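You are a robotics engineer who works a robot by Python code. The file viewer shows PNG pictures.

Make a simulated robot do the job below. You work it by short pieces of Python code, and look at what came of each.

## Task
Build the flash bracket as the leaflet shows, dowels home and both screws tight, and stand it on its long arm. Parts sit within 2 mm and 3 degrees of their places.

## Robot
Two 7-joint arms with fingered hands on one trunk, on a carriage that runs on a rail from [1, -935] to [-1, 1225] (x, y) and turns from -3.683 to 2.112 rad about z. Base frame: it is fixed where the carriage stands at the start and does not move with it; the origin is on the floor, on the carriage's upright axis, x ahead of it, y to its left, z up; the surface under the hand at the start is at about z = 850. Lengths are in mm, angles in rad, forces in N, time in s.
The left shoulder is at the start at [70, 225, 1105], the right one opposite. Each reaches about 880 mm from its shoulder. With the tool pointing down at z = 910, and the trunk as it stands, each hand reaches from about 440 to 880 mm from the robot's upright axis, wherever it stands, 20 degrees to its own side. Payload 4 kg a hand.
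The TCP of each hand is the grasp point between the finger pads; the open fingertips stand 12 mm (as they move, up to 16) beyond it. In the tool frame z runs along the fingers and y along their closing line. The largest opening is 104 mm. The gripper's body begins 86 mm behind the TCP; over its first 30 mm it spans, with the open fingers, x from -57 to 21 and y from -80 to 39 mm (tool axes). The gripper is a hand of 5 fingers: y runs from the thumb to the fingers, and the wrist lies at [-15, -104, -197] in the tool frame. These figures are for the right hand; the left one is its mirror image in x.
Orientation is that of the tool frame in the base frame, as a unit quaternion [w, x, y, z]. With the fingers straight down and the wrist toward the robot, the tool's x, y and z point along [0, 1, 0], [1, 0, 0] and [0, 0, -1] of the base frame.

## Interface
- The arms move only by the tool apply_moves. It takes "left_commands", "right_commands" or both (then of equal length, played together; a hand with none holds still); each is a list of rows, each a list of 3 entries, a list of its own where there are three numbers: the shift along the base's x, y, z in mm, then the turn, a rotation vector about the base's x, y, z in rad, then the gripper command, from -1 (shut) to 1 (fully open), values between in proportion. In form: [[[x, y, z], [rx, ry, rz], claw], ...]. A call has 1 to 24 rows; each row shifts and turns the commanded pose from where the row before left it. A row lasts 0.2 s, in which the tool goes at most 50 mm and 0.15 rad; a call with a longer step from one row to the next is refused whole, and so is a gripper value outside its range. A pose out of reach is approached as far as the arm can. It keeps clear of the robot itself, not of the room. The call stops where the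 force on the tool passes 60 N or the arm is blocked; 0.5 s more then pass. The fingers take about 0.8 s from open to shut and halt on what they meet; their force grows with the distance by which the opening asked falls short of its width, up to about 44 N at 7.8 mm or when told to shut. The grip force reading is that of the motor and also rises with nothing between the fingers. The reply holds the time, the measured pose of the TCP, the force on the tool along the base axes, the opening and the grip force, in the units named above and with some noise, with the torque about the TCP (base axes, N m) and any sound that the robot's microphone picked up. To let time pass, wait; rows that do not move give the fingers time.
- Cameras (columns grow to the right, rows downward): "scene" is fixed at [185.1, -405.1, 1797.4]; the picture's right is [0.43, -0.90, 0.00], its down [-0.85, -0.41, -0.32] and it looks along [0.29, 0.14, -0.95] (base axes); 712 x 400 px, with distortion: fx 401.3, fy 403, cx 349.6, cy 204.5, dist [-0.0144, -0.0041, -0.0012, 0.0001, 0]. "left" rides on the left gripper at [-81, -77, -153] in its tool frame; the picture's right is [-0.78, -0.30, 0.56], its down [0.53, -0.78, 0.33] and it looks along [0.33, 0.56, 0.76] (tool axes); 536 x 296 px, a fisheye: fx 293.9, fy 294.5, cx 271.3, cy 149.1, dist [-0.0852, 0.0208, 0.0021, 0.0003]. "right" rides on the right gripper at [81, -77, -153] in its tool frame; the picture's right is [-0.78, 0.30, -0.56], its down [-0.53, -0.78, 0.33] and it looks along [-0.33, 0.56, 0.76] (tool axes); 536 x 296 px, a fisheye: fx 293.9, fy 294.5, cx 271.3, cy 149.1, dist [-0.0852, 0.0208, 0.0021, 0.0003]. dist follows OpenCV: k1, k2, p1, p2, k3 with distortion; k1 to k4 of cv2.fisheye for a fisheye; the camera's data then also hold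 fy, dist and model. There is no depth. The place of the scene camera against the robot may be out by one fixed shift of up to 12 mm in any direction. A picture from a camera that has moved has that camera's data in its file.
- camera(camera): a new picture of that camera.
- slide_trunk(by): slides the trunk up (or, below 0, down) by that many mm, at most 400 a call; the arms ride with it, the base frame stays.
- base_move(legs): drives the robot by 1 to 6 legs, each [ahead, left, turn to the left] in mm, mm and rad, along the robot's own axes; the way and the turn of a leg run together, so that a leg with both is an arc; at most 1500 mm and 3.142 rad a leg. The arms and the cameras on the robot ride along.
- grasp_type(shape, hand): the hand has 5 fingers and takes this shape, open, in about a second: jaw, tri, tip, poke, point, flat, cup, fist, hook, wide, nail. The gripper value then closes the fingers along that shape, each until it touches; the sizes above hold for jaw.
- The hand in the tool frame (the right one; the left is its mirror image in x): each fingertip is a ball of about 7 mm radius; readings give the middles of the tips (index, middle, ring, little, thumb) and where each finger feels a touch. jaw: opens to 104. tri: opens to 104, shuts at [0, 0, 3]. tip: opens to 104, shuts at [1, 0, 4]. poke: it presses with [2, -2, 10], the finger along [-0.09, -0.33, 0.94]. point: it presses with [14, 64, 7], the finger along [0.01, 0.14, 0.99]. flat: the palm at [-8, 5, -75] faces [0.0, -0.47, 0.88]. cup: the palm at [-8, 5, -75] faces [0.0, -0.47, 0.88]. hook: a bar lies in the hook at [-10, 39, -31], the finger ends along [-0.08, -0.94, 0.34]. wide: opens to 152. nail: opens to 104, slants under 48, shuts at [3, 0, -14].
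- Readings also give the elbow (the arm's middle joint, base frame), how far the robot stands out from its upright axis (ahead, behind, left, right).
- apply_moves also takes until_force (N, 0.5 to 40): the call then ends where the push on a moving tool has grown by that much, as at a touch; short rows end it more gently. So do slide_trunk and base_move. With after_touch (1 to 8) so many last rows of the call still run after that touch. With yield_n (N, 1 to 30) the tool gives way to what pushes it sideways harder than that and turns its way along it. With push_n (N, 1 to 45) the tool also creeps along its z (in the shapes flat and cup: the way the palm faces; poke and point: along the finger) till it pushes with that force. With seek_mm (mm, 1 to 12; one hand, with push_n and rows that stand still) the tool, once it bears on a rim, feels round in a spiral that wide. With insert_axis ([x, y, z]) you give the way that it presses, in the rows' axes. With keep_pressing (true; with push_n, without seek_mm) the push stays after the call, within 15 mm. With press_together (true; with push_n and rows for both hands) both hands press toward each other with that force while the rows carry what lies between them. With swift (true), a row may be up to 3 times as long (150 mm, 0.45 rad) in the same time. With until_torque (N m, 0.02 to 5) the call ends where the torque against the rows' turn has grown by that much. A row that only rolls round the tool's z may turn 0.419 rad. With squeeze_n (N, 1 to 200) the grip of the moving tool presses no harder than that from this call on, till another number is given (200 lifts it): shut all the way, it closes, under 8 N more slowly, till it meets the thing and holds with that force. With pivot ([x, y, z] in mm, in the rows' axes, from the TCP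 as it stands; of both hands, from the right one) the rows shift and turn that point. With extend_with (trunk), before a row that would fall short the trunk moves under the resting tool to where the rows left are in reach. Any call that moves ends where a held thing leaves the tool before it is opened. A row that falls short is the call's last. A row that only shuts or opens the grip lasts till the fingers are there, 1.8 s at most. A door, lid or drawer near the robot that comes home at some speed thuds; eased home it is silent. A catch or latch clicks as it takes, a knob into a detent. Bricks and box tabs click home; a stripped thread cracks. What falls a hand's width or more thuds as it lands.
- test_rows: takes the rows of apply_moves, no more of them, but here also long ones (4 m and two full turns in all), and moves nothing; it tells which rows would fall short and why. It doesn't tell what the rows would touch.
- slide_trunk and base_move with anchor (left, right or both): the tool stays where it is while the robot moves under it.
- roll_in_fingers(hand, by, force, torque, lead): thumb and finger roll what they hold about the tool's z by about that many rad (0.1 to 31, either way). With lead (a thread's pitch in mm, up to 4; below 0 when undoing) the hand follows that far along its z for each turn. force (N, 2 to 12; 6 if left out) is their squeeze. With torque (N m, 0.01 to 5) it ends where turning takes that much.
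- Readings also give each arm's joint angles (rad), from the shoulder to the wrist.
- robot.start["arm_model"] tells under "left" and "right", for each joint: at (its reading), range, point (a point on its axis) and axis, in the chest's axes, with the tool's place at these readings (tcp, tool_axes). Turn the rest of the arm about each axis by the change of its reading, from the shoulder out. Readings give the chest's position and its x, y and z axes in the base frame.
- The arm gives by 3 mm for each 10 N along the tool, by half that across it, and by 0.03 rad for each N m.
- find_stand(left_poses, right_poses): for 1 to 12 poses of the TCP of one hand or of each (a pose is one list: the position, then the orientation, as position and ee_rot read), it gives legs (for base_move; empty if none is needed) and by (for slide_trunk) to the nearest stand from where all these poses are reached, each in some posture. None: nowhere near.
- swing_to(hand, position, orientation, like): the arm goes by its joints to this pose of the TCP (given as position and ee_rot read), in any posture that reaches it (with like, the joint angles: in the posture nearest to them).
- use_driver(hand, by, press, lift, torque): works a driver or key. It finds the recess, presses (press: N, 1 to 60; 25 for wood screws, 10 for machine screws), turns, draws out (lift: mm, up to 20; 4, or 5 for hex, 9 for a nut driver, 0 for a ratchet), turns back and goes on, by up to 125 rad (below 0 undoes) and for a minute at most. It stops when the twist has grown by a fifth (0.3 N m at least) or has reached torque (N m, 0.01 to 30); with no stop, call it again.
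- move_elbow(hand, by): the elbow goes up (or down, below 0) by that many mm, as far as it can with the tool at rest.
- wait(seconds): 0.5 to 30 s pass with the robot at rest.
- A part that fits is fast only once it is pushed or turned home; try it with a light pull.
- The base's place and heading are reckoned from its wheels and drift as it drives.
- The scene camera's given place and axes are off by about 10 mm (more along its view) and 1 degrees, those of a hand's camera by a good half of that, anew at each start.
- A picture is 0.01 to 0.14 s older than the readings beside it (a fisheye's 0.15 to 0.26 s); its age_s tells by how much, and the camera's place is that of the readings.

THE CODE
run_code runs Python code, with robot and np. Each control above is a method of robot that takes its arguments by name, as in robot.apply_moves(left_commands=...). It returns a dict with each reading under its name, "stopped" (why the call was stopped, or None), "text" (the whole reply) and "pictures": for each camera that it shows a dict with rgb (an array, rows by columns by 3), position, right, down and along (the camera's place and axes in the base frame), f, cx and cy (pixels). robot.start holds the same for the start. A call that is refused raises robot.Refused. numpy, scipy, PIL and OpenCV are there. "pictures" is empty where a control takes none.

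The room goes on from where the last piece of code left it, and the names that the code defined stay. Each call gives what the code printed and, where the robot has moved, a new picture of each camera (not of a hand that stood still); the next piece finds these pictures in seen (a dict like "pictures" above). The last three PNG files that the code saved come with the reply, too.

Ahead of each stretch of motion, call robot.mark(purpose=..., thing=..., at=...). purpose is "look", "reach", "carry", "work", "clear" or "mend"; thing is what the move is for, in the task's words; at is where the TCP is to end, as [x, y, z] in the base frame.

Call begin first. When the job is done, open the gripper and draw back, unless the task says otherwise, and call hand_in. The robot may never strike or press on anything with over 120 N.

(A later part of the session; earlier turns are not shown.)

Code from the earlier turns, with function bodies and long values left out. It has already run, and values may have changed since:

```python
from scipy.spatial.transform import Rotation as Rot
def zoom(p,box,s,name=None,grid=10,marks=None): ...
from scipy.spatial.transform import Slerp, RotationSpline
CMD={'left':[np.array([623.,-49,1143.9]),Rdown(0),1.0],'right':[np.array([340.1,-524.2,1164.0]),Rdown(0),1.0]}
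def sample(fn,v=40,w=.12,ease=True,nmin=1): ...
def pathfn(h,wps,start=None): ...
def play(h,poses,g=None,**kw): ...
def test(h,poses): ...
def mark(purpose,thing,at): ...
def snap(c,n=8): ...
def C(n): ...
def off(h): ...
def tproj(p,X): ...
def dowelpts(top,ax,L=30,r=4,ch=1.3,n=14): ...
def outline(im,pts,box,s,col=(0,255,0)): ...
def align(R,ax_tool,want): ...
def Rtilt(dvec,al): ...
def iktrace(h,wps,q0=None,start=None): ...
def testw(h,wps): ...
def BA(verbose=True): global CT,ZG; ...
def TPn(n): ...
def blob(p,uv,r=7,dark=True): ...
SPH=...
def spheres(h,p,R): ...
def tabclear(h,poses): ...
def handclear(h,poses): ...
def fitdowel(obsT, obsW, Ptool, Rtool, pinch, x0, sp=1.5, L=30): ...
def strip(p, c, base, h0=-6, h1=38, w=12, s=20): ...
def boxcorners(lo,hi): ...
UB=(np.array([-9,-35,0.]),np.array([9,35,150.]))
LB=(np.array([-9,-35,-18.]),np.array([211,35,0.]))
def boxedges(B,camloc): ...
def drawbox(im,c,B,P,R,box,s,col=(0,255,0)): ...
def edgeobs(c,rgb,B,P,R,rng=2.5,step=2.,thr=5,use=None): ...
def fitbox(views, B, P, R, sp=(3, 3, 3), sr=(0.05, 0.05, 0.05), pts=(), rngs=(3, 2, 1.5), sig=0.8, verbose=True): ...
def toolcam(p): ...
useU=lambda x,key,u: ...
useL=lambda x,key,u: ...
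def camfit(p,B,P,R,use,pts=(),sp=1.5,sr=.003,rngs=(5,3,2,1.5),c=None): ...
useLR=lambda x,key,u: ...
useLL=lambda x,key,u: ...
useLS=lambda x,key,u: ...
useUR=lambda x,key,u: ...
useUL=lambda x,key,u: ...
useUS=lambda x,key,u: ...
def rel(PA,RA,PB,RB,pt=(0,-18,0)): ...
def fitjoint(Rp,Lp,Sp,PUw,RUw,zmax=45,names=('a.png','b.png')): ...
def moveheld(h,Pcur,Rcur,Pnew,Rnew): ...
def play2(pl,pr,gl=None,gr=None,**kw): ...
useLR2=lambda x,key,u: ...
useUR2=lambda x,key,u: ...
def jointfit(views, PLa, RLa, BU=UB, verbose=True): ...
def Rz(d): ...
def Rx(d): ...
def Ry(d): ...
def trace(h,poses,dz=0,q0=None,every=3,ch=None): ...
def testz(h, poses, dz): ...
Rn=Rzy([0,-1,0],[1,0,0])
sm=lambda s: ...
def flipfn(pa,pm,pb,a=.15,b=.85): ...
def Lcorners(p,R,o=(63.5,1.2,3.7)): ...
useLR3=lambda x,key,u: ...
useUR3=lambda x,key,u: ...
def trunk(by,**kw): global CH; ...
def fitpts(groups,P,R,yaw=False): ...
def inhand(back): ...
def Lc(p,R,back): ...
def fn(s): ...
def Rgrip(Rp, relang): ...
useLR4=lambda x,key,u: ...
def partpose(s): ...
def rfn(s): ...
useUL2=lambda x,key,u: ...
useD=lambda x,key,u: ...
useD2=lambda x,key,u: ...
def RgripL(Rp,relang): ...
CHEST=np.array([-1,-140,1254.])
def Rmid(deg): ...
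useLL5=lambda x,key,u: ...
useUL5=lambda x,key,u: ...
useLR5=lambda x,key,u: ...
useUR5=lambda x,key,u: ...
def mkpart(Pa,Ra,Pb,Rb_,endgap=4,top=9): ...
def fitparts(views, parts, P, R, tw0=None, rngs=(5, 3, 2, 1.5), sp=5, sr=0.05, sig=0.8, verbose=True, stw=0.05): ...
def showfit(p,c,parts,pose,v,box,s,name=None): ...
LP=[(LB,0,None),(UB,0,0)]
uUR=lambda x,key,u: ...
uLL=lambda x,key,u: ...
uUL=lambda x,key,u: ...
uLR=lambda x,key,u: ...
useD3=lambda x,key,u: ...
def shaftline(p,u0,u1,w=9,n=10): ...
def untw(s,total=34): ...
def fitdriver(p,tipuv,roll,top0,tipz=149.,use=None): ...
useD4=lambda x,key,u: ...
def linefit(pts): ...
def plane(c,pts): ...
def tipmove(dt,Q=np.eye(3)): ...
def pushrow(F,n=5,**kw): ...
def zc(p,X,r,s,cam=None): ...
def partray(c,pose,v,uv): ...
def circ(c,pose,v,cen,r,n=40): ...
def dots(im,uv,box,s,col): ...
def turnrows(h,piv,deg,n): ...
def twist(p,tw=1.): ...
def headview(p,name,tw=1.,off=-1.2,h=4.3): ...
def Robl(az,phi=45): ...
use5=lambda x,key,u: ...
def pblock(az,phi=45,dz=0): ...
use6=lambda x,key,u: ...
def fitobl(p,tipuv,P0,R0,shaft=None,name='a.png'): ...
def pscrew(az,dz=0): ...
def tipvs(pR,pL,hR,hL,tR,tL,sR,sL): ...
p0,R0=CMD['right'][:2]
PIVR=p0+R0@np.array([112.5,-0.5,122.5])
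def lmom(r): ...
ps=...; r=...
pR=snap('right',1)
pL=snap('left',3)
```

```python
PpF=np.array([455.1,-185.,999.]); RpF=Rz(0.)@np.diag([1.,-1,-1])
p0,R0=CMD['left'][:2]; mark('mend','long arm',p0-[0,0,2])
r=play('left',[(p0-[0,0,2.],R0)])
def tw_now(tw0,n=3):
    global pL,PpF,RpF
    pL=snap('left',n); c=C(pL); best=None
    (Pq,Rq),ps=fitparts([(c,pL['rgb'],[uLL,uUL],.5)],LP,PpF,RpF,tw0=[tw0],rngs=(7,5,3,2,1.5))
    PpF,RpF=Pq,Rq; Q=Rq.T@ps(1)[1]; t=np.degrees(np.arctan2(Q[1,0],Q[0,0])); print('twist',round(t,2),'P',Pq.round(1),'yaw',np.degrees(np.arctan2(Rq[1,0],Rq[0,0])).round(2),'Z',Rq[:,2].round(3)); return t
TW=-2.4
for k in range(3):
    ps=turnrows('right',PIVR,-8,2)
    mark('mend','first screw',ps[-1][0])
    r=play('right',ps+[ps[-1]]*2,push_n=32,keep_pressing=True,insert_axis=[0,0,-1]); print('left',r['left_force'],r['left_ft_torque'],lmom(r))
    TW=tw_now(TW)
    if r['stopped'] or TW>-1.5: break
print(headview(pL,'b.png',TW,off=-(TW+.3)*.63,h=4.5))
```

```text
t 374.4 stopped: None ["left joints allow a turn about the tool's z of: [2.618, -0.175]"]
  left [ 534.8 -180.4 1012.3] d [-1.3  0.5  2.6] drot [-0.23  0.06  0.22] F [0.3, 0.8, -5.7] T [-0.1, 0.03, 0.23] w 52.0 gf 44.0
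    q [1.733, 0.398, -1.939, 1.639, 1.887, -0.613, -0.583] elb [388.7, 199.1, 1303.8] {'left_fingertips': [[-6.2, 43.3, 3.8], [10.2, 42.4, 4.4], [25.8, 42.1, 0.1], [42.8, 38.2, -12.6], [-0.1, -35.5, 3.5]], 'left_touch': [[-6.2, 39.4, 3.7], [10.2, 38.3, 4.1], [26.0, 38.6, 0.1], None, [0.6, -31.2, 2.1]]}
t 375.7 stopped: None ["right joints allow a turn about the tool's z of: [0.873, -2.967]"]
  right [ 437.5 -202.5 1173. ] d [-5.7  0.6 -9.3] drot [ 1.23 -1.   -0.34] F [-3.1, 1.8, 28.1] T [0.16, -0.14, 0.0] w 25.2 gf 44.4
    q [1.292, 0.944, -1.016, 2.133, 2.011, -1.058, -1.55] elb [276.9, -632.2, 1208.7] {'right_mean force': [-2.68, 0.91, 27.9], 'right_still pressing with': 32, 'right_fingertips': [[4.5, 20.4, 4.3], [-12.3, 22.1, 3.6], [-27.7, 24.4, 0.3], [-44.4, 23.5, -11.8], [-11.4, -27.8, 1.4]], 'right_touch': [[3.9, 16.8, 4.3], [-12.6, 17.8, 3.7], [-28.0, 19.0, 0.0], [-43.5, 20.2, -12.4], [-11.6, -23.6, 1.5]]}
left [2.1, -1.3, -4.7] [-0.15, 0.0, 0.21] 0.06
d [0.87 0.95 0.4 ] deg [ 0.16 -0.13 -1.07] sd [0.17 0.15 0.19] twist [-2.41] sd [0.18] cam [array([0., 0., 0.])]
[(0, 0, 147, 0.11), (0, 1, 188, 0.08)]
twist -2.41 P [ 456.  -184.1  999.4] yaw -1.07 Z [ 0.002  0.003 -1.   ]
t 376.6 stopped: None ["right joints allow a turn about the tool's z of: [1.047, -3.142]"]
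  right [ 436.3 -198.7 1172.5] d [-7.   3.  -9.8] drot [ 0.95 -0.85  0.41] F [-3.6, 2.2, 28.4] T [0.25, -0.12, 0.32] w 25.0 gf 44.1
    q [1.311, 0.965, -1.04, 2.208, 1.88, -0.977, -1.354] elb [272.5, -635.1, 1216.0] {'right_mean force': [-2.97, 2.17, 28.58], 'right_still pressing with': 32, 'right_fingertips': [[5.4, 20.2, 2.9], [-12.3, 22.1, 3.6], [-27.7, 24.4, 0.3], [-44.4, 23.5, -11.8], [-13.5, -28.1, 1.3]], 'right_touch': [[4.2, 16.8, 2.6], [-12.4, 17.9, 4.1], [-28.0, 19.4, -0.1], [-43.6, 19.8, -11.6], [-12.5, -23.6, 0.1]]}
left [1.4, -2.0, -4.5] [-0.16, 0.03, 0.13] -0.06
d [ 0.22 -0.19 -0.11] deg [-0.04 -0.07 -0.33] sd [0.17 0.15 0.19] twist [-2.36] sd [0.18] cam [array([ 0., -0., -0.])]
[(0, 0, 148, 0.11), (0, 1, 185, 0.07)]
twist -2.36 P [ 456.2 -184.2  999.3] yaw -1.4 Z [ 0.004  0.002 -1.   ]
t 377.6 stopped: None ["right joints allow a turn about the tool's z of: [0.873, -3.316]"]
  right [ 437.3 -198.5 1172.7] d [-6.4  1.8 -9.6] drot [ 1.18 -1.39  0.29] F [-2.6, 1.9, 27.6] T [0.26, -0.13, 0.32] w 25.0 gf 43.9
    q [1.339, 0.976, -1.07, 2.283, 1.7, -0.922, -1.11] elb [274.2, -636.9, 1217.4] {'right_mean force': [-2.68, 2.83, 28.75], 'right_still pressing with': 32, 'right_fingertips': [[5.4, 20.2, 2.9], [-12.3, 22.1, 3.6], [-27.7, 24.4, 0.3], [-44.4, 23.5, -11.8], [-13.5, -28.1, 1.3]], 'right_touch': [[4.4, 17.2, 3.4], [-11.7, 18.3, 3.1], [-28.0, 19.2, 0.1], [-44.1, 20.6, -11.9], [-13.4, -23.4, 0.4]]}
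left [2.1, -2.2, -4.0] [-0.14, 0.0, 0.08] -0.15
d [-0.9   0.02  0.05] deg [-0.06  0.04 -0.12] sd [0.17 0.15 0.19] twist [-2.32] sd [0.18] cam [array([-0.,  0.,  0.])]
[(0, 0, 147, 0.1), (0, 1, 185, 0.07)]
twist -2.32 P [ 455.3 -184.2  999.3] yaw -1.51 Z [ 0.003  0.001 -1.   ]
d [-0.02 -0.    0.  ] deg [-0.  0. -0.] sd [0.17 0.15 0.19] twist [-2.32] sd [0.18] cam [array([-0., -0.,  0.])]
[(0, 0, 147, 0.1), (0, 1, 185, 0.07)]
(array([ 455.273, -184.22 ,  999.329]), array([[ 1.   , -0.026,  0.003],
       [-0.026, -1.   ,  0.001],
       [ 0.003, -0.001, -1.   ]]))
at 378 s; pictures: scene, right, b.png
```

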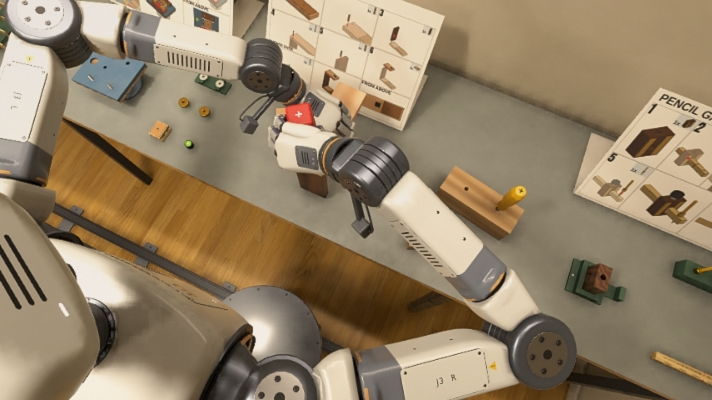

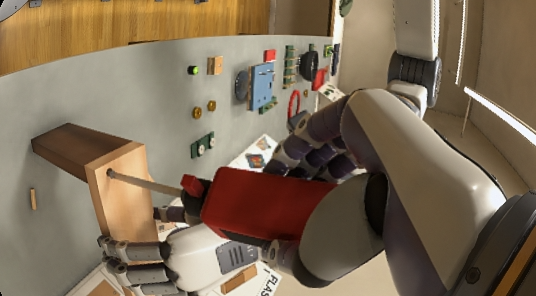

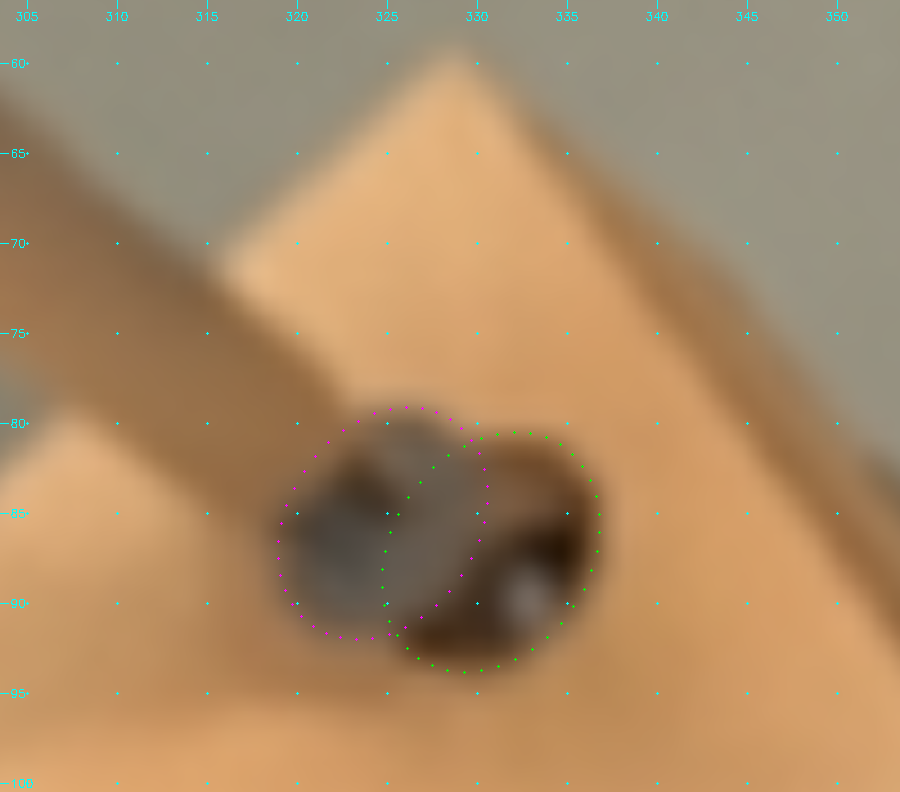

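```python
pivL=np.array([455.8,-166.2,1008.])
for k in range(6):
    step=1.5 if k==0 else (1.0 if TW<-1.3 else 0.6)
    ps=turnrows('left',pivL,step,2)
    mark('mend','long arm',ps[-1][0])
    r=play('left',ps+[ps[-1]]); print('lmom',lmom(r),'right',r['right_force'],r['right_ft_torque'],r.get('right_still pressing with'))
    TW=tw_now(TW)
    if r['stopped'] or TW>-0.75 or abs(lmom(r))>.6: break
print(headview(pL,'b.png',TW,off=-(TW+.35)*.63,h=4.5))
```

```text
t 378.3 stopped: None ["left joints allow a turn about the tool's z of: [2.618, -0.175]"]
  left [ 535.6 -179.  1011.4] d [-0.8 -0.2  1.7] drot [-0.08  0.16 -0.46] F [1.8, -1.8, -4.9] T [-0.11, 0.02, 0.02] w 52.1 gf 44.0
    q [1.74, 0.398, -1.946, 1.642, 1.876, -0.607, -0.557] elb [385.7, 200.3, 1306.7] {'left_fingertips': [[-6.7, 43.8, 4.8], [10.6, 43.4, 4.3], [26.9, 43.3, 0.5], [42.8, 38.2, -12.6], [-0.3, -35.3, 2.5]], 'left_touch': [[-5.9, 38.8, 4.0], [11.2, 39.2, 4.2], [26.5, 39.1, 0.0], None, [-0.1, -30.4, 2.2]]}
lmom -0.17 right [-2.5, 1.8, 27.7] [0.24, -0.14, 0.28] 32
d [0.64 0.21 1.1 ] deg [-0.06  0.2   1.36] sd [0.17 0.15 0.19] twist [-1.42] sd [0.18] cam [array([0., 0., 0.])]
[(0, 0, 146, 0.12), (0, 1, 185, 0.08)]
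twist -1.42 P [ 455.9 -184.  1000.4] yaw -0.16 Z [-0.001 -0.    -1.   ]
t 379.0 stopped: None ["left joints allow a turn about the tool's z of: [2.618, -0.175]"]
  left [ 535.1 -177.6 1011.3] d [-1.5 -0.2  1.6] drot [ 0.03 -0.07 -0.18] F [2.8, -1.9, -4.3] T [-0.22, -0.03, 0.03] w 52.1 gf 43.6
    q [1.752, 0.4, -1.962, 1.656, 1.854, -0.592, -0.515] elb [386.3, 199.7, 1307.2] {'left_fingertips': [[-6.7, 43.8, 4.8], [10.6, 43.4, 4.3], [26.9, 43.3, 0.5], [42.8, 38.2, -12.6], [-0.3, -35.3, 2.5]], 'left_touch': [[-5.9, 38.6, 4.3], [11.7, 39.5, 3.7], [26.8, 39.4, -0.1], None, [0.3, -30.4, 2.3]]}
lmom -0.19 right [-2.7, 3.2, 27.6] [0.21, -0.14, 0.3] 32
d [ 0.26  0.75 -0.78] deg [ 0.13 -0.05  1.51] sd [0.17 0.15 0.19] twist [0.15] sd [0.17] cam [array([ 0.,  0., -0.])]
[(0, 0, 143, 0.12), (0, 1, 183, 0.06)]
twist 0.15 P [ 456.2 -183.3  999.6] yaw 1.36 Z [ 0.     0.002 -1.   ]
d [ 0.01  0.02 -0.01] deg [ 0.   -0.    0.01] sd [0.17 0.15 0.19] twist [0.15] sd [0.17] cam [array([ 0.,  0., -0.])]
[(0, 0, 143, 0.12), (0, 1, 183, 0.06)]
(array([ 456.201, -183.243,  999.636]), array([[ 1.   ,  0.024,  0.   ],
       [ 0.024, -1.   ,  0.002],
       [ 0.   , -0.002, -1.   ]]))
at 379 s; pictures: scene, left, b.png
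```

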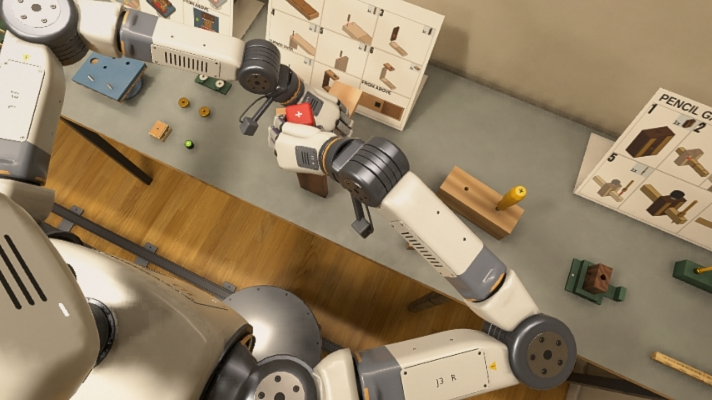

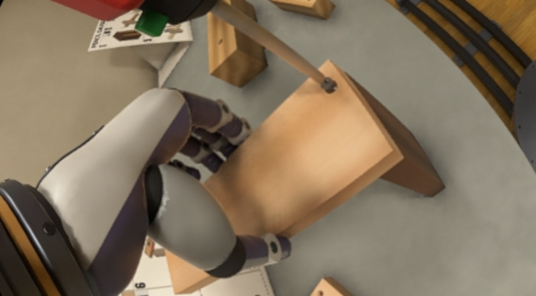

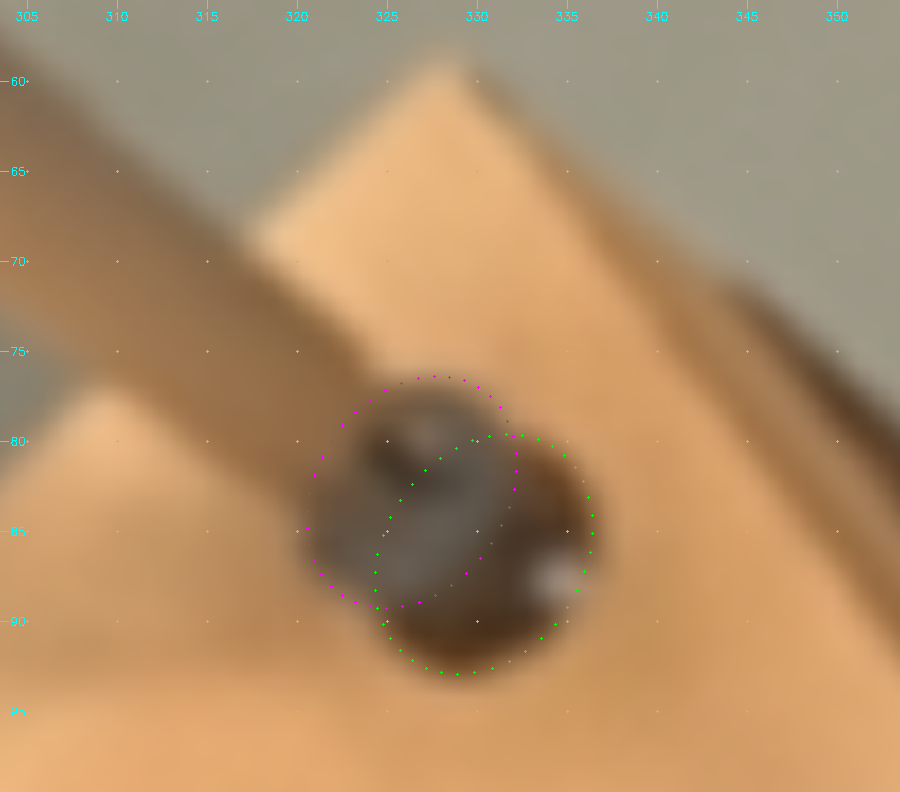

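```python
ps=turnrows('right',PIVR,10,2); mark('mend','first screw',ps[-1][0])
r=play('right',ps,push_n=32,keep_pressing=True,insert_axis=[0,0,-1])
for k in range(5):
    step=-1.3 if k==0 else -0.4
    ps=turnrows('left',pivL,step,2 if k==0 else 1)
    mark('mend','long arm',ps[-1][0])
    r=play('left',ps+[ps[-1]]); print('lmom',lmom(r),'right',r['right_force'],r['right_ft_torque'],r.get('right_still pressing with'))
    TW=tw_now(TW)
    if r['stopped'] or TW<-0.1 or abs(lmom(r))>.5: break
print(headview(pL,'b.png',TW,off=-(TW+.25)*.63,h=4.5))
```

```text
t 379.9 stopped: None ["right joints allow a turn about the tool's z of: [1.222, -2.967]"]
  right [ 437.3 -201.2 1174.5] d [-6.   0.8 -7.8] drot [ 1.45 -1.04 -0.38] F [-2.5, 1.0, 28.5] T [0.16, -0.16, -0.03] w 24.7 gf 44.2
    q [1.297, 0.967, -1.028, 2.197, 1.904, -0.986, -1.396] elb [272.3, -633.9, 1211.8] {'right_still pressing with': 32, 'right_fingertips': [[5.4, 20.2, 2.9], [-12.3, 22.1, 3.6], [-28.3, 23.4, 0.3], [-44.4, 23.5, -11.8], [-13.5, -28.1, 1.3]], 'right_touch': [[3.6, 17.2, 2.6], [-11.7, 19.1, 4.6], [-27.3, 18.7, 0.2], [-43.6, 19.7, -11.3], [-13.0, -24.2, 0.2]]}
t 380.7 stopped: None ["left joints allow a turn about the tool's z of: [2.618, -0.175]"]
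  left [ 535.4 -179.8 1011.3] d [-1.  -0.6  1.6] drot [ 0.13 -0.07  0.09] F [1.4, -0.6, -4.5] T [-0.14, 0.0, 0.13] w 52.1 gf 43.6
    q [1.745, 0.398, -1.951, 1.648, 1.864, -0.604, -0.541] elb [389.1, 196.3, 1306.7] {'left_fingertips': [[-6.7, 43.8, 4.8], [10.6, 43.4, 4.3], [26.7, 42.2, -0.2], [42.8, 38.2, -12.6], [-1.0, -35.1, 2.9]], 'left_touch': [[-5.5, 38.7, 4.2], [11.1, 38.8, 4.3], [26.4, 38.2, -0.1], None, [-0.8, -30.3, 1.9]]}
lmom 0.05 right [-2.4, 1.7, 28.2] [0.18, -0.15, 0.0] 32
d [ 0.24  0.23 -0.69] deg [ 0.28  0.04 -0.11] sd [0.17 0.15 0.19] twist [-1.42] sd [0.17] cam [array([ 0.,  0., -0.])]
[(0, 0, 145, 0.11), (0, 1, 192, 0.07)]
twist -1.42 P [ 456.4 -183.   999. ] yaw 1.25 Z [-0.     0.007 -1.   ]
d [ 0.    0.01 -0.01] deg [ 0. -0. -0.] sd [0.17 0.15 0.19] twist [-1.42] sd [0.17] cam [array([ 0.,  0., -0.])]
[(0, 0, 145, 0.11), (0, 1, 192, 0.07)]
(array([ 456.431, -183.026,  998.946]), array([[ 1.   ,  0.022, -0.   ],
       [ 0.022, -1.   ,  0.007],
       [-0.   , -0.007, -1.   ]]))
at 381 s; pictures: scene, right, b.png
```

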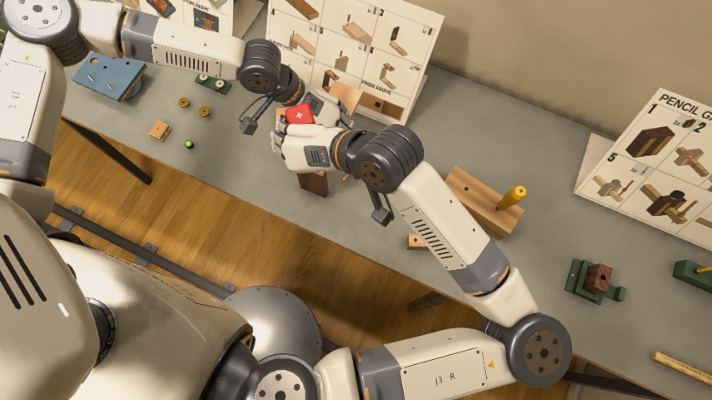

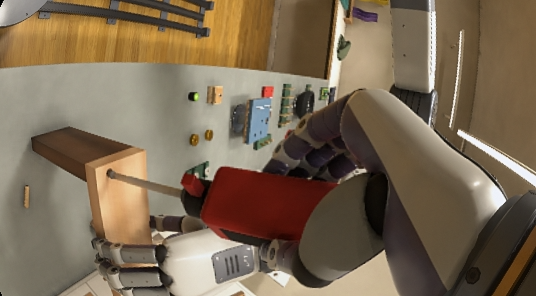

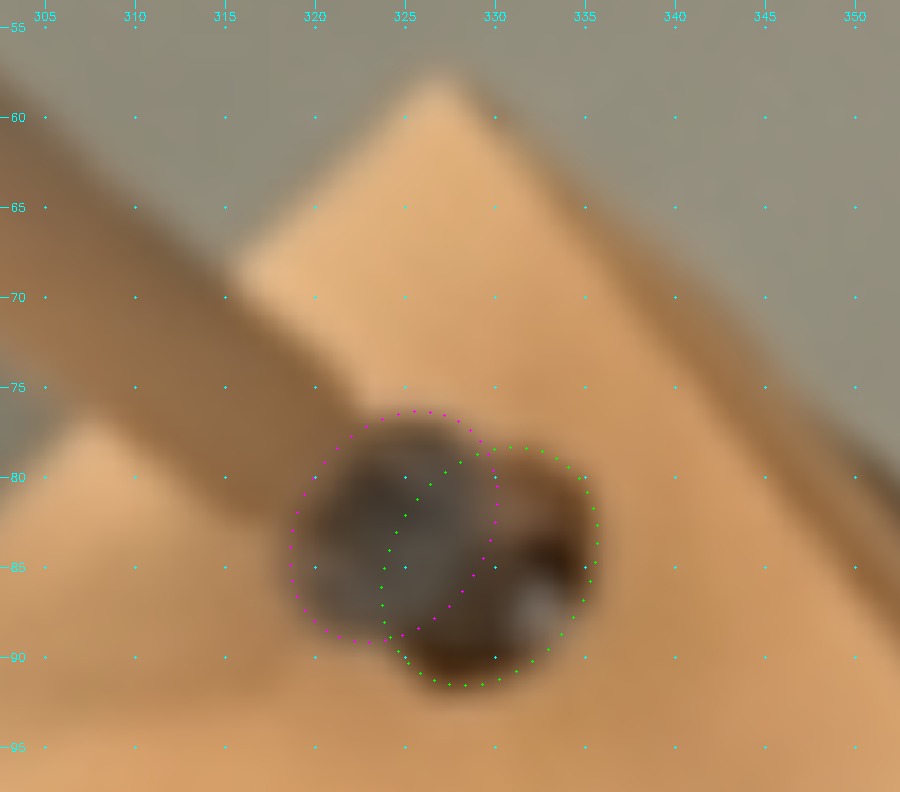

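```python
def dmom(r):
    F=np.array(r['left_force']); return round((80*F[1]+14*F[0])/1000+r['left_ft_torque'][2],2)
ps=turnrows('right',PIVR,-11,3); mark('mend','first screw',ps[-1][0])
r=play('right',ps+[ps[-1]]); print('dmom',dmom(r)); TW=tw_now(TW)
for k in range(5):
    if TW>-0.5: break
    step=min(1.0,max(.25,(-0.35-TW)*.7+(0.3 if dmom(r)>0 else 0)))
    ps=turnrows('left',pivL,step,1)
    mark('mend','long arm',ps[-1][0])
    r=play('left',ps+[ps[-1]]); print('step',step,'dmom',dmom(r),'right',r['right_force'],r['right_ft_torque'])
    TW=tw_now(TW)
print(headview(pL,'b.png',TW,off=-(TW+.25)*.63,h=4.5))
```

```text
t 381.7 stopped: None ["right joints allow a turn about the tool's z of: [0.698, -3.316]"]
  right [ 436.9 -198.3 1172.5] d [-6.8  1.8 -9.8] drot [ 1.36 -1.13  0.36] F [-3.6, 2.5, 28.0] T [0.18, -0.13, 0.32] w 25.0 gf 44.3
    q [1.333, 0.976, -1.066, 2.292, 1.676, -0.918, -1.08] elb [271.5, -638.2, 1218.1] {'right_fingertips': [[5.4, 20.2, 2.9], [-12.3, 22.1, 3.6], [-28.2, 23.3, 0.3], [-42.3, 24.4, -12.0], [-13.7, -27.8, 1.2]], 'right_touch': [[4.1, 16.0, 2.7], [-11.6, 18.2, 4.0], [-28.0, 18.7, -0.5], [-44.3, 20.9, -12.3], [-13.0, -23.9, -1.1]]}
dmom -0.09
d [-1.07 -1.84  0.08] deg [-0.33 -0.28 -0.24] sd [0.17 0.15 0.19] twist [-1.48] sd [0.17] cam [array([-0., -0.,  0.])]
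[(0, 0, 144, 0.1), (0, 1, 192, 0.07)]
twist -1.48 P [ 455.4 -184.9  999. ] yaw 1.0 Z [ 0.005  0.001 -1.   ]
t 382.2 stopped: None ["left joints allow a turn about the tool's z of: [2.618, -0.175]"]
  left [ 535.9 -178.1 1011.4] d [-0.6 -0.   1.7] drot [-0.24 -0.19 -0.39] F [3.6, -2.0, -4.1] T [-0.07, 0.0, 0.08] w 52.1 gf 43.8
    q [1.747, 0.401, -1.955, 1.655, 1.855, -0.595, -0.529] elb [389.8, 200.8, 1307.3] {'left_fingertips': [[-6.7, 43.8, 4.8], [10.6, 43.4, 4.3], [27.1, 43.0, 0.3], [42.8, 38.2, -12.6], [-1.0, -35.1, 2.9]], 'left_touch': [[-5.8, 38.9, 3.9], [11.1, 39.9, 3.9], [27.1, 38.2, -0.7], None, [-1.0, -30.2, 2.0]]}
step 0.7880665835624556 dmom -0.03 right [-2.9, 1.9, 28.1] [0.16, -0.17, 0.24]
d [ 0.55 -0.62  0.09] deg [-0.13 -0.04  0.51] sd [0.17 0.15 0.19] twist [-1.21] sd [0.18] cam [array([ 0., -0.,  0.])]
[(0, 0, 145, 0.11), (0, 1, 192, 0.07)]
twist -1.21 P [ 455.9 -185.5  999.1] yaw 1.51 Z [ 0.005 -0.001 -1.   ]
t 382.7 stopped: None ["left joints allow a turn about the tool's z of: [2.618, -0.175]"]
  left [ 535.2 -177.4 1011.7] d [-1.4 -0.2  2. ] drot [ 0.16 -0.2  -0.37] F [2.8, -2.1, -4.5] T [-0.14, -0.01, 0.05] w 52.1 gf 43.6
    q [1.752, 0.4, -1.96, 1.656, 1.85, -0.593, -0.513] elb [384.6, 199.5, 1308.4] {'left_fingertips': [[-6.7, 43.8, 4.8], [10.6, 43.4, 4.3], [27.1, 43.0, 0.3], [42.8, 38.2, -12.6], [-1.0, -35.1, 2.9]], 'left_touch': [[-6.3, 39.0, 3.8], [10.8, 38.5, 3.6], [28.2, 38.1, 0.4], None, [-1.7, -30.4, 2.4]]}
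step 0.6002819348859821 dmom -0.08 right [-2.4, 2.3, 27.1] [0.23, -0.21, 0.25]
d [ 0.3  -0.19  0.35] deg [ 0.08 -0.08  0.53] sd [0.17 0.15 0.19] twist [-0.39] sd [0.17] cam [array([ 0., -0.,  0.])]
[(0, 0, 143, 0.11), (0, 1, 192, 0.07)]
twist -0.39 P [ 456.2 -185.7  999.5] yaw 2.04 Z [ 0.007  0.    -1.   ]
d [ 0.01 -0.    0.01] deg [-0. -0.  0.] sd [0.17 0.15 0.19] twist [-0.39] sd [0.17] cam [array([ 0., -0.,  0.])]
[(0, 0, 143, 0.12), (0, 1, 192, 0.07)]
(array([ 456.208, -185.684,  999.492]), array([[ 0.999,  0.036,  0.007],
       [ 0.036, -0.999,  0.   ],
       [ 0.007, -0.   , -1.   ]]))
at 383 s; pictures: scene, right, b.png
```

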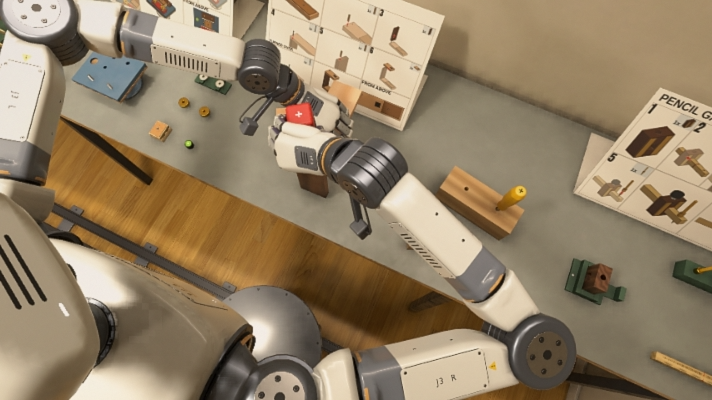

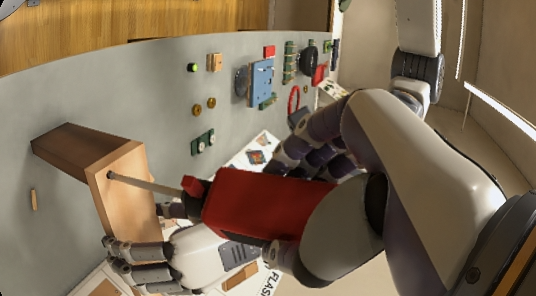

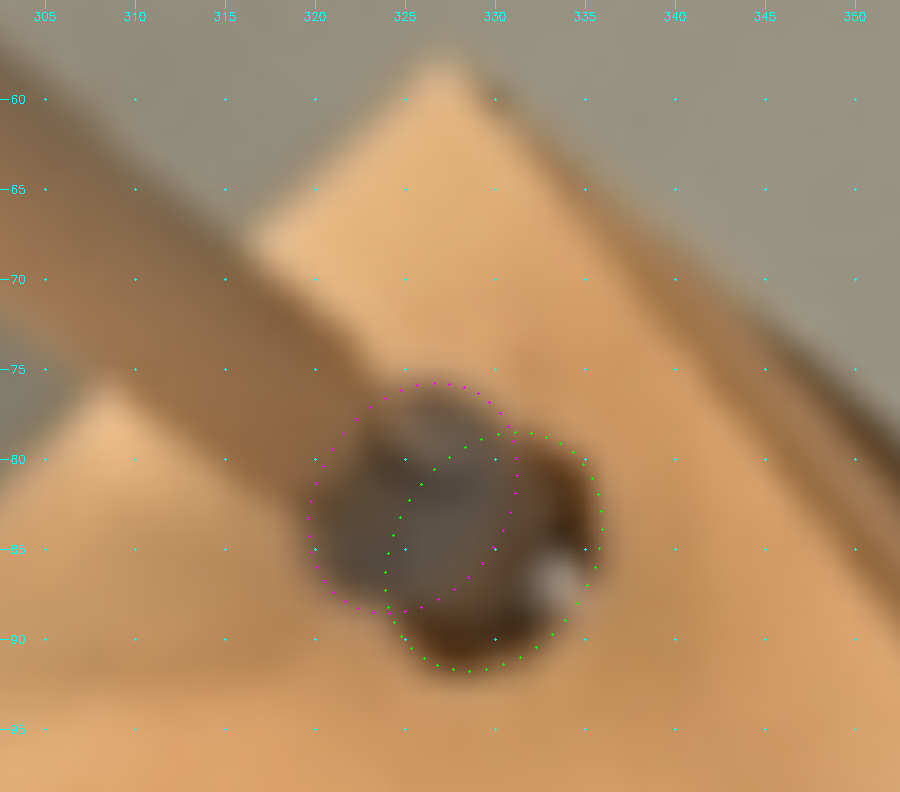

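```python
for k in range(3):
    ps=turnrows('right',PIVR,-23,4); mark('work','first screw',ps[-1][0])
    r=play('right',ps); print('dmom',dmom(r),'az',round(np.degrees(np.arctan2(CMD['right'][1][1,1],CMD['right'][1][0,1])))); TW=tw_now(TW)
    if r['stopped'] or abs(r['right_ft_torque'][2])>.6 or abs(TW+.3)>.8: break
print(headview(pL,'b.png',TW,off=-(TW+.25)*.63,h=4.3))
```

```text
t 383.9 stopped: None ["right joints allow a turn about the tool's z of: [0.175, -4.014]"]
  right [ 439.4 -193.  1172.4] d [-6.4  3.6 -9.9] drot [ 0.99 -1.38  1.01] F [-2.0, 3.7, 29.2] T [0.28, -0.27, 0.48] w 25.3 gf 43.4
    q [1.398, 0.874, -1.122, 2.436, 1.145, -1.084, -0.356] elb [302.1, -617.0, 1227.4] {'right_fingertips': [[4.8, 19.7, 3.4], [-11.4, 22.4, 2.5], [-27.7, 22.2, 0.2], [-42.3, 24.4, -12.0], [-14.5, -28.5, 1.3]], 'right_touch': [[3.8, 16.0, 2.9], [-11.9, 18.0, 3.9], [-28.1, 19.2, 0.5], [-43.7, 20.1, -11.8], [-13.5, -25.1, 0.0]]}
dmom -0.29 az 96
d [ 0.16 -0.18  0.01] deg [-0.04 -0.39 -0.1 ] sd [0.17 0.15 0.19] twist [1.73] sd [0.17] cam [array([ 0., -0.,  0.])]
[(0, 0, 141, 0.11), (0, 1, 188, 0.07)]
twist 1.73 P [ 456.4 -185.9  999.5] yaw 1.95 Z [ 0.014 -0.    -1.   ]
d [ 0. -0.  0.] deg [-0. -0. -0.] sd [0.17 0.15 0.19] twist [1.73] sd [0.17] cam [array([ 0., -0.,  0.])]
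[(0, 0, 141, 0.11), (0, 1, 188, 0.07)]
(array([ 456.361, -185.867,  999.498]), array([[ 0.999,  0.034,  0.014],
       [ 0.034, -0.999, -0.   ],
       [ 0.014,  0.001, -1.   ]]))
at 384 s; pictures: scene, right, b.png
```

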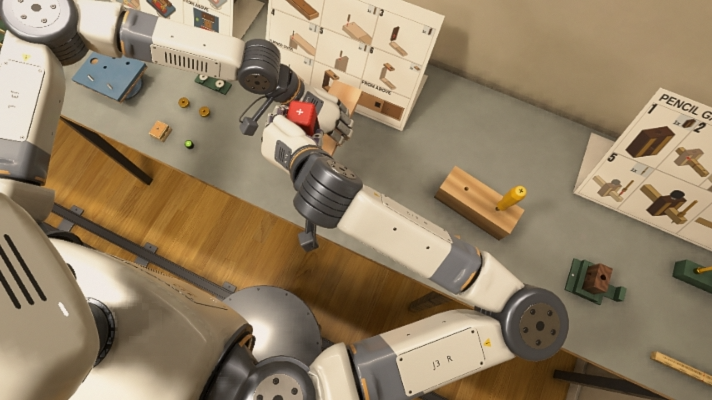

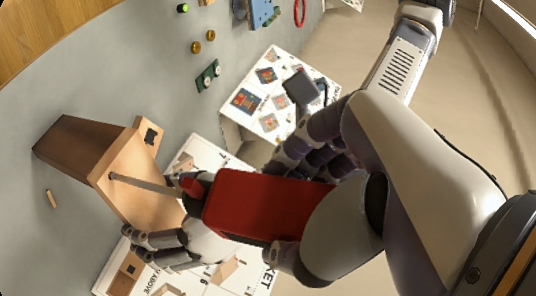

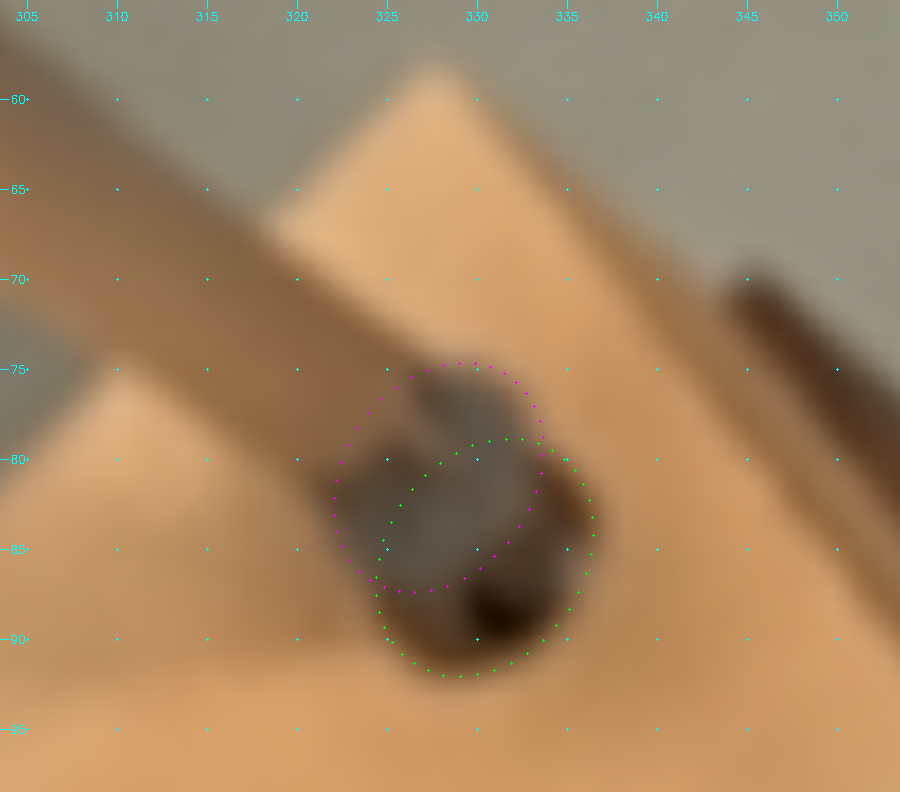

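```python
print(SPH)
pUg=np.array([456.5,-181.,960.])
p0,R0=CMD['left'][:2]
sl=Slerp([0,1],Rot.from_matrix([R0,Rn]))
def leftway(pUg,Rn_):
    p0,R0=CMD['left'][:2]; sl=Slerp([0,1],Rot.from_matrix([R0,Rn_])); S=lambda s:sl(s).as_matrix()
    return [(p0+[3,3,32],S(0.0)),(p0+[3,60,52],S(.12)),(np.array([515,-62,1030.]),S(.55)),(np.array([468,-75,972.]),S(.93)),(pUg+[0,60,0],Rn_),(pUg,Rn_)]
poses=sample(pathfn('left',leftway(pUg,Rn)),30,.12); print(len(poses))
trace('left',poses,ch=CHEST,every=2); print(handclear('left',poses),tabclear('left',poses)); test('left',poses)
def boxdist(X,B,P,R):
    x=(X-P)@R; return np.linalg.norm(np.maximum(np.maximum(B[0]-x,x-B[1]),0),axis=-1)
def fingerpts(h,w):
    s=-1 if h=='left' else 1; y=w/2+7
    pts=[[6,y,3,8],[-11,y,4,8],[-28,y,0,8],[-43,y,-15,8],[0,-y,2,8],[6,y+12,-20,9],[-28,y+12,-22,9],[-45,y+8,-35,9],[0,-y-10,-22,11],[0,-58,-55,20],[6,58,-45,10],[-40,55,-50,10],[0,10,-88,22],[-35,10,-88,22]]
    a=np.array(pts,float); a[:,0]*=s; return a
for i,(p,R) in enumerate(poses):
    w=92 if i<len(poses)*.5 else 56; a=fingerpts('left',w); X=p+a[:,:3]@R.T
    print(i,p.round(),(boxdist(X,LB,PpF,RpF)-a[:,3]).min().round(),(boxdist(X,UB,PpF,RpF)-a[:,3]).min().round(),end=' | ')
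```

```text
[[  81.  -77. -153.   32.]
 [  45.  -85. -165.   15.]
 [ -15. -104. -197.   55.]
 [ -15.  -71. -153.   40.]
 [ -17.  -35. -105.   40.]
 [   0.  -40.  -85.   22.]
 [  10.   25.  -65.   14.]
 [ -45.   20.  -70.   14.]]
24
[ 538. -177. 1023.] q [ 1.78  0.41 -1.95  1.66  1.87 -0.62 -0.51] err 0.0 elb [ 383.  203. 1313.] wr [ 515.  -75. 1221.]
[ 540. -145. 1057.] q [ 1.77  0.54 -1.86  1.68  2.   -0.68 -0.56] err 0.0 elb [ 365.  243. 1309.] wr [ 525.  -28. 1246.]
[ 539. -107. 1061.] q [ 1.69  0.69 -1.79  1.69  2.15 -0.69 -0.62] err 0.0 elb [ 342.  287. 1281.] wr [ 535.   35. 1234.]
[ 535.  -86. 1056.] q [ 1.58  0.79 -1.73  1.69  2.29 -0.67 -0.64] err 0.0 elb [ 322.  313. 1254.] wr [ 535.   79. 1206.]
[ 528.  -72. 1047.] q [ 1.46  0.88 -1.66  1.7   2.43 -0.62 -0.66] err 0.0 elb [ 300.  334. 1227.] wr [ 527.  114. 1172.]
[ 520.  -63. 1036.] q [ 1.32  0.94 -1.59  1.72  2.58 -0.57 -0.69] err 0.0 elb [ 278.  348. 1200.] wr [ 511.  138. 1133.]
[ 511.  -62. 1025.] q [ 1.16  0.98 -1.5   1.75  2.74 -0.49 -0.72] err 0.0 elb [ 258.  357. 1173.] wr [ 489.  150. 1094.]
[ 499.  -64. 1010.] q [ 0.92  1.   -1.34  1.79  2.86 -0.42 -0.76] err 0.0 elb [ 231.  360. 1136.] wr [ 460.  152. 1051.]
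[485. -67. 992.] q [ 0.59  0.97 -1.07  1.83  2.86 -0.35 -0.71] err 0.0 elb [ 192.  355. 1086.] wr [ 424.  147. 1009.]
[470. -74. 974.] q [ 0.29  0.88 -0.85  1.86  2.86 -0.29 -0.67] err 0.0 elb [ 148.  338. 1039.] wr [385. 133. 971.]
[ 456. -122.  960.] q [ 0.16  0.71 -0.79  1.89  2.86 -0.15 -0.69] err 0.0 elb [125. 296. 993.] wr [352.  75. 945.]
[ 456. -171.  960.] q [ 0.21  0.6  -0.87  1.87  2.83 -0.06 -0.72] err 0.0 elb [141. 266. 975.] wr [352.  26. 945.]
[ 456. -181.  960.] q [ 0.22  0.58 -0.88  1.87  2.82 -0.04 -0.72] err 0.0 elb [144. 259. 971.] wr [352.  16. 945.]
51 [159. 140.  40.  55.  53.  88. 106.  51.]
every row is in reach
left fingertips at the last pose, as now bent (base frame): [[501.0, -185.0, 967.0], [501.0, -185.0, 950.0], [501.0, -181.0, 934.0], [496.0, -168.0, 918.0], [423.0, -184.0, 962.0]]
0 [ 538. -177. 1023.] 4.0 62.0 | 1 [ 540. -171. 1046.] 17.0 73.0 | 2 [ 540. -145. 1057.] 30.0 85.0 | 3 [ 540. -119. 1062.] 38.0 93.0 | 4 [ 539. -107. 1061.] 40.0 98.0 | 5 [ 538.  -96. 1059.] 40.0 101.0 | 6 [ 535.  -86. 1056.] 40.0 102.0 | 7 [ 532.  -78. 1052.] 42.0 104.0 | 8 [ 528.  -72. 1047.] 44.0 105.0 | 9 [ 524.  -67. 1042.] 47.0 105.0 | 10 [ 520.  -63. 1036.] 49.0 105.0 | 11 [ 516.  -62. 1031.] 51.0 104.0 | 12 [ 511.  -62. 1025.] 58.0 95.0 | 13 [ 505.  -63. 1018.] 59.0 92.0 | 14 [ 499.  -64. 1010.] 59.0 88.0 | 15 [ 492.  -65. 1001.] 60.0 84.0 | 16 [485. -67. 992.] 61.0 80.0 | 17 [477. -70. 983.] 61.0 76.0 | 18 [470. -74. 974.] 62.0 71.0 | 19 [461. -93. 964.] 51.0 53.0 | 20 [ 456. -122.  960.] 34.0 28.0 | 21 [ 456. -151.  960.] 26.0 17.0 | 22 [ 456. -171.  960.] 25.0 18.0 | 23 [ 456. -181.  960.] 25.0 17.0 |
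at 384 s; pictures: scene
```

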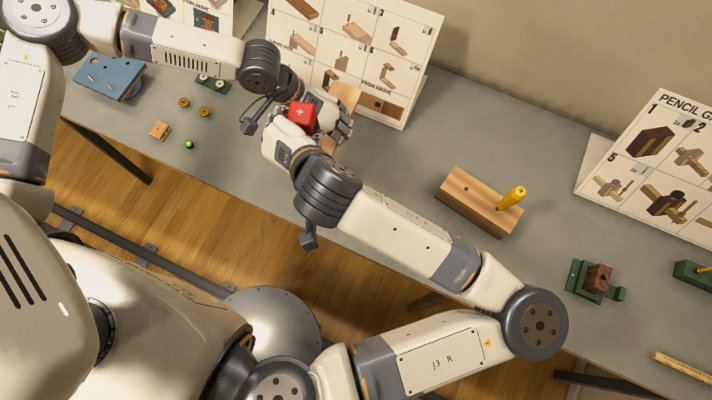

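```python
qn=np.array([0.22,0.58,-0.88,1.87,2.82,-0.04,-0.72])
def flipposes(sign,pit=0,n=18,pend=np.array([450,-100,908.]),zmid=1090,ymid=-140):
    out=[]
    for s in np.linspace(0,1,n+1):
        R=Rz(90*s)@Ry(sign*180*s)@Rn@Ry(pit)
        p=pUg*(1-s)+pend*s; p[2]+=(zmid-935)*np.sin(np.pi*s)**.6 if s<1 else 0
        out.append((p,R))
    return out
for sign in (1,-1):
    for dz in (0,-150):
        print('sign',sign,'dz',dz); trace('left',flipposes(sign,zmid=1090 if sign>0 else 1010),ch=CHEST+[0,0,dz],q0=qn,every=3)
```

```text
sign 1 dz 0
[ 456. -181.  960.] q [ 0.22  0.58 -0.88  1.87  2.82 -0.04 -0.72] err 0.0 elb [144. 259. 971.] wr [352.  16. 945.]
[ 455. -168. 1054.] q [ 1.19  0.79 -1.8   2.31  2.86  0.86  0.39] err 0.0 elb [ 304.  312. 1157.] wr [ 310.   -2. 1093.]
[ 454. -154. 1085.] q [ 2.04  0.42 -2.57  2.41  2.86  0.94  1.7 ] err 34.7 elb [ 357.  214. 1381.] wr [ 307.    8. 1140.]
[ 453. -140. 1089.] q [ 2.12  0.45 -2.57  2.41  2.86  0.75  2.31] err 44.4 elb [ 343.  224. 1401.] wr [ 315.   13. 1160.]
[ 452. -127. 1068.] q [ 2.12  0.42 -2.57  2.45  2.86  0.79  2.9 ] err 7.0 elb [ 346.  215. 1403.] wr [ 303.   10. 1160.]
[ 451. -114. 1019.] q [ 1.5   0.74 -2.22  2.39  2.62  0.89  3.  ] err 0.0 elb [ 329.  303. 1223.] wr [ 282.   18. 1084.]
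[ 450. -100.  908.] q [-0.27  0.38 -0.58  2.01  2.    0.02  2.86] err 0.0 elb [ -1. 200. 941.] wr [253.   4. 923.]
sign 1 dz -150
[ 456. -181.  960.] q [ 0.71  0.79 -1.17  2.21  2.86  0.35 -0.36] err 0.0 elb [238. 315. 918.] wr [352.  16. 945.]
[ 455. -168. 1054.] q [ 2.43  0.39 -2.57  2.45  2.86  0.87  1.42] err 13.3 elb [ 290.  206. 1333.] wr [ 317.    5. 1084.]
[ 454. -154. 1085.] q [ 2.97  0.05 -2.57  2.39  2.86  0.33  2.61] err 49.7 elb [ 145.   92. 1436.] wr [ 300.  -46. 1192.]
[ 453. -140. 1089.] q [ 2.92  0.24 -2.57  2.38  2.86  0.15  3.  ] err 27.0 elb [ 160.  156. 1424.] wr [ 312.  -21. 1205.]
[ 452. -127. 1068.] q [ 2.57  0.63 -2.57  2.48  2.86  0.37  3.  ] err 49.4 elb [ 236.  276. 1331.] wr [ 318.   41. 1128.]
[ 451. -114. 1019.] q [ 1.87  0.86 -2.17  2.51  2.86  0.74  3.  ] err 41.2 elb [ 298.  331. 1162.] wr [ 298.   33. 1042.]
[ 450. -100.  908.] q [ 0.6   0.83 -1.37  2.42  2.41  0.84  3.  ] err 0.0 elb [211. 322. 905.] wr [253.   4. 923.]
sign -1 dz 0
[ 456. -181.  960.] q [ 0.22  0.58 -0.88  1.87  2.82 -0.04 -0.72] err 0.0 elb [144. 259. 971.] wr [352.  16. 945.]
[ 455. -168. 1001.] q [-0.12  0.25 -0.48  1.9   2.55 -0.28 -1.21] err 0.0 elb [ 46. 160. 923.] wr [324.   2. 936.]
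[ 454. -154. 1011.] q [-0.23 -0.   -0.26  1.84  2.45 -0.64 -1.75] err 0.0 elb [ 12.  79. 918.] wr [322.  -3. 914.]
[ 453. -140. 1009.] q [-0.24 -0.08 -0.15  1.81  2.34 -0.88 -2.22] err 0.0 elb [  7.  53. 921.] wr [324.  10. 905.]
[ 452. -127.  994.] q [-0.28 -0.09 -0.1   1.87  2.14 -0.93 -2.63] err 0.0 elb [ -5.  53. 923.] wr [314.  28. 911.]
[ 451. -114.  966.] q [-0.37 -0.08 -0.11  1.98  1.84 -0.8  -2.95] err 0.0 elb [-34.  57. 931.] wr [286.  32. 927.]
[ 450. -100.  908.] q [-0.36  0.22 -0.43  2.01  1.47 -0.17 -3.  ] err 0.0 elb [-32. 151. 936.] wr [253.   4. 923.]
sign -1 dz -150
[ 456. -181.  960.] q [ 0.71  0.79 -1.17  2.21  2.86  0.35 -0.36] err 0.0 elb [238. 315. 918.] wr [352.  16. 945.]
[ 455. -168. 1001.] q [ 0.43  0.67 -0.95  2.26  2.24  0.44 -0.46] err 0.0 elb [195. 284. 858.] wr [324.   2. 936.]
[ 454. -154. 1011.] q [ 0.36  0.64 -0.93  2.22  1.58  0.5  -0.45] err 0.0 elb [179. 275. 844.] wr [322.  -3. 914.]
[ 453. -140. 1009.] q [ 0.37  0.7  -0.96  2.21  1.27  0.54 -0.7 ] err 0.0 elb [178. 291. 856.] wr [324.  10. 905.]
[ 452. -127.  994.] q [ 0.28  0.73 -0.86  2.27  1.19  0.37 -1.19] err 0.0 elb [155. 301. 855.] wr [314.  28. 911.]
[ 451. -114.  966.] q [-0.07  0.45 -0.48  2.37  0.88 -0.2  -1.57] err 0.0 elb [ 66. 223. 793.] wr [286.  32. 927.]
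[ 450. -100.  908.] q [-0.24  0.21 -0.45  2.42  0.31 -0.55 -1.76] err 0.0 elb [  7. 147. 775.] wr [253.   4. 923.]
at 384 s; pictures: none, as the robot has not moved
```

```python
ps=turnrows('right',PIVR,36,6); mark('mend','first screw',ps[-1][0])
r=play('right',ps)
def leanrows(dx,dy,dz_deg,n):
    # turn the right hand about the tip: grip point toward +x by dx deg, +y by dy deg, and about the vertical
    p0,R0=CMD['right'][:2]; out=[]
    for k in range(1,n+1):
        Q=Ry(dx*k/n)@Rx(-dy*k/n)@Rz(dz_deg*k/n); out.append((PIVR+Q@(p0-PIVR),Q@R0))
    return out
ps=leanrows(3.5,-3.5,-8,4)
r=play('right',ps+[ps[-1]]*3); print('left',r['left_force'],r['left_ft_torque'],dmom(r)); TW=tw_now(-2)
pR=snap('right',1); zoom(pR,(60,90,400,296),3,'a.png'); print(headview(pL,'b.png',TW,off=-(TW+.25)*.63,h=4.5))
```

```text
t 385.5 stopped: None ["right joints allow a turn about the tool's z of: [0.873, -2.967]"]
  right [ 438.  -201.3 1172.1] d [ -5.2   1.1 -10.2] drot [ 0.95 -1.3  -0.89] F [-1.3, 0.4, 25.8] T [0.0, -0.33, -0.27] w 24.7 gf 44.1
    q [1.311, 0.965, -1.04, 2.183, 1.934, -0.998, -1.436] elb [275.3, -634.4, 1213.3] {'right_fingertips': [[3.0, 19.6, 2.8], [-12.0, 22.3, 3.7], [-27.7, 22.2, 0.2], [-42.9, 24.2, -13.1], [-12.7, -29.2, 1.2]], 'right_touch': [[3.6, 17.5, 3.1], [-12.3, 18.6, 3.8], [-28.0, 19.3, -0.7], [-44.2, 19.7, -11.8], [-11.7, -23.7, 0.4]]}
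t 387.4 stopped: None ["right joints allow a turn about the tool's z of: [0.698, -3.316]"]
  right [ 448.5 -211.3 1174.7] d [-5.1 -0.2 -7.8] drot [ 1.16 -1.12 -0.39] F [-1.1, 1.0, 27.8] T [0.25, -0.11, 0.0] w 24.8 gf 43.6
    q [1.286, 1.007, -1.033, 2.185, 1.909, -0.925, -1.325] elb [261.0, -643.2, 1213.3] {'right_mean force': [-0.85, 0.07, 28.15], 'right_fingertips': [[3.0, 19.6, 2.8], [-12.0, 22.3, 3.7], [-27.7, 22.2, 0.2], [-44.0, 23.6, -12.5], [-12.7, -29.2, 1.2]], 'right_touch': [[4.0, 17.1, 3.0], [-12.3, 16.9, 3.6], [-27.8, 18.2, -0.3], [-43.6, 19.4, -11.8], [-13.0, -24.1, 0.9]]}
left [-1.9, -1.7, -4.9] [-0.06, 0.04, 0.3] 0.14
d [-0.16 -1.35 -0.24] deg [-0.12  0.9   2.09] sd [0.17 0.15 0.19] twist [-2.34] sd [0.17] cam [array([-0., -0., -0.])]
[(0, 0, 149, 0.11), (0, 1, 191, 0.06)]
twist -2.34 P [ 456.2 -187.2  999.3] yaw 4.04 Z [-0.002 -0.002 -1.   ]
d [ 0.   -0.02 -0.  ] deg [-0.    0.    0.01] sd [0.17 0.15 0.19] twist [-2.33] sd [0.17] cam [array([ 0., -0., -0.])]
[(0, 0, 149, 0.11), (0, 1, 191, 0.06)]
(array([ 456.202, -187.231,  999.255]), array([[ 0.997,  0.071, -0.002],
       [ 0.071, -0.997, -0.002],
       [-0.002,  0.002, -1.   ]]))
at 387 s; pictures: scene, right, a.png, b.png
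```

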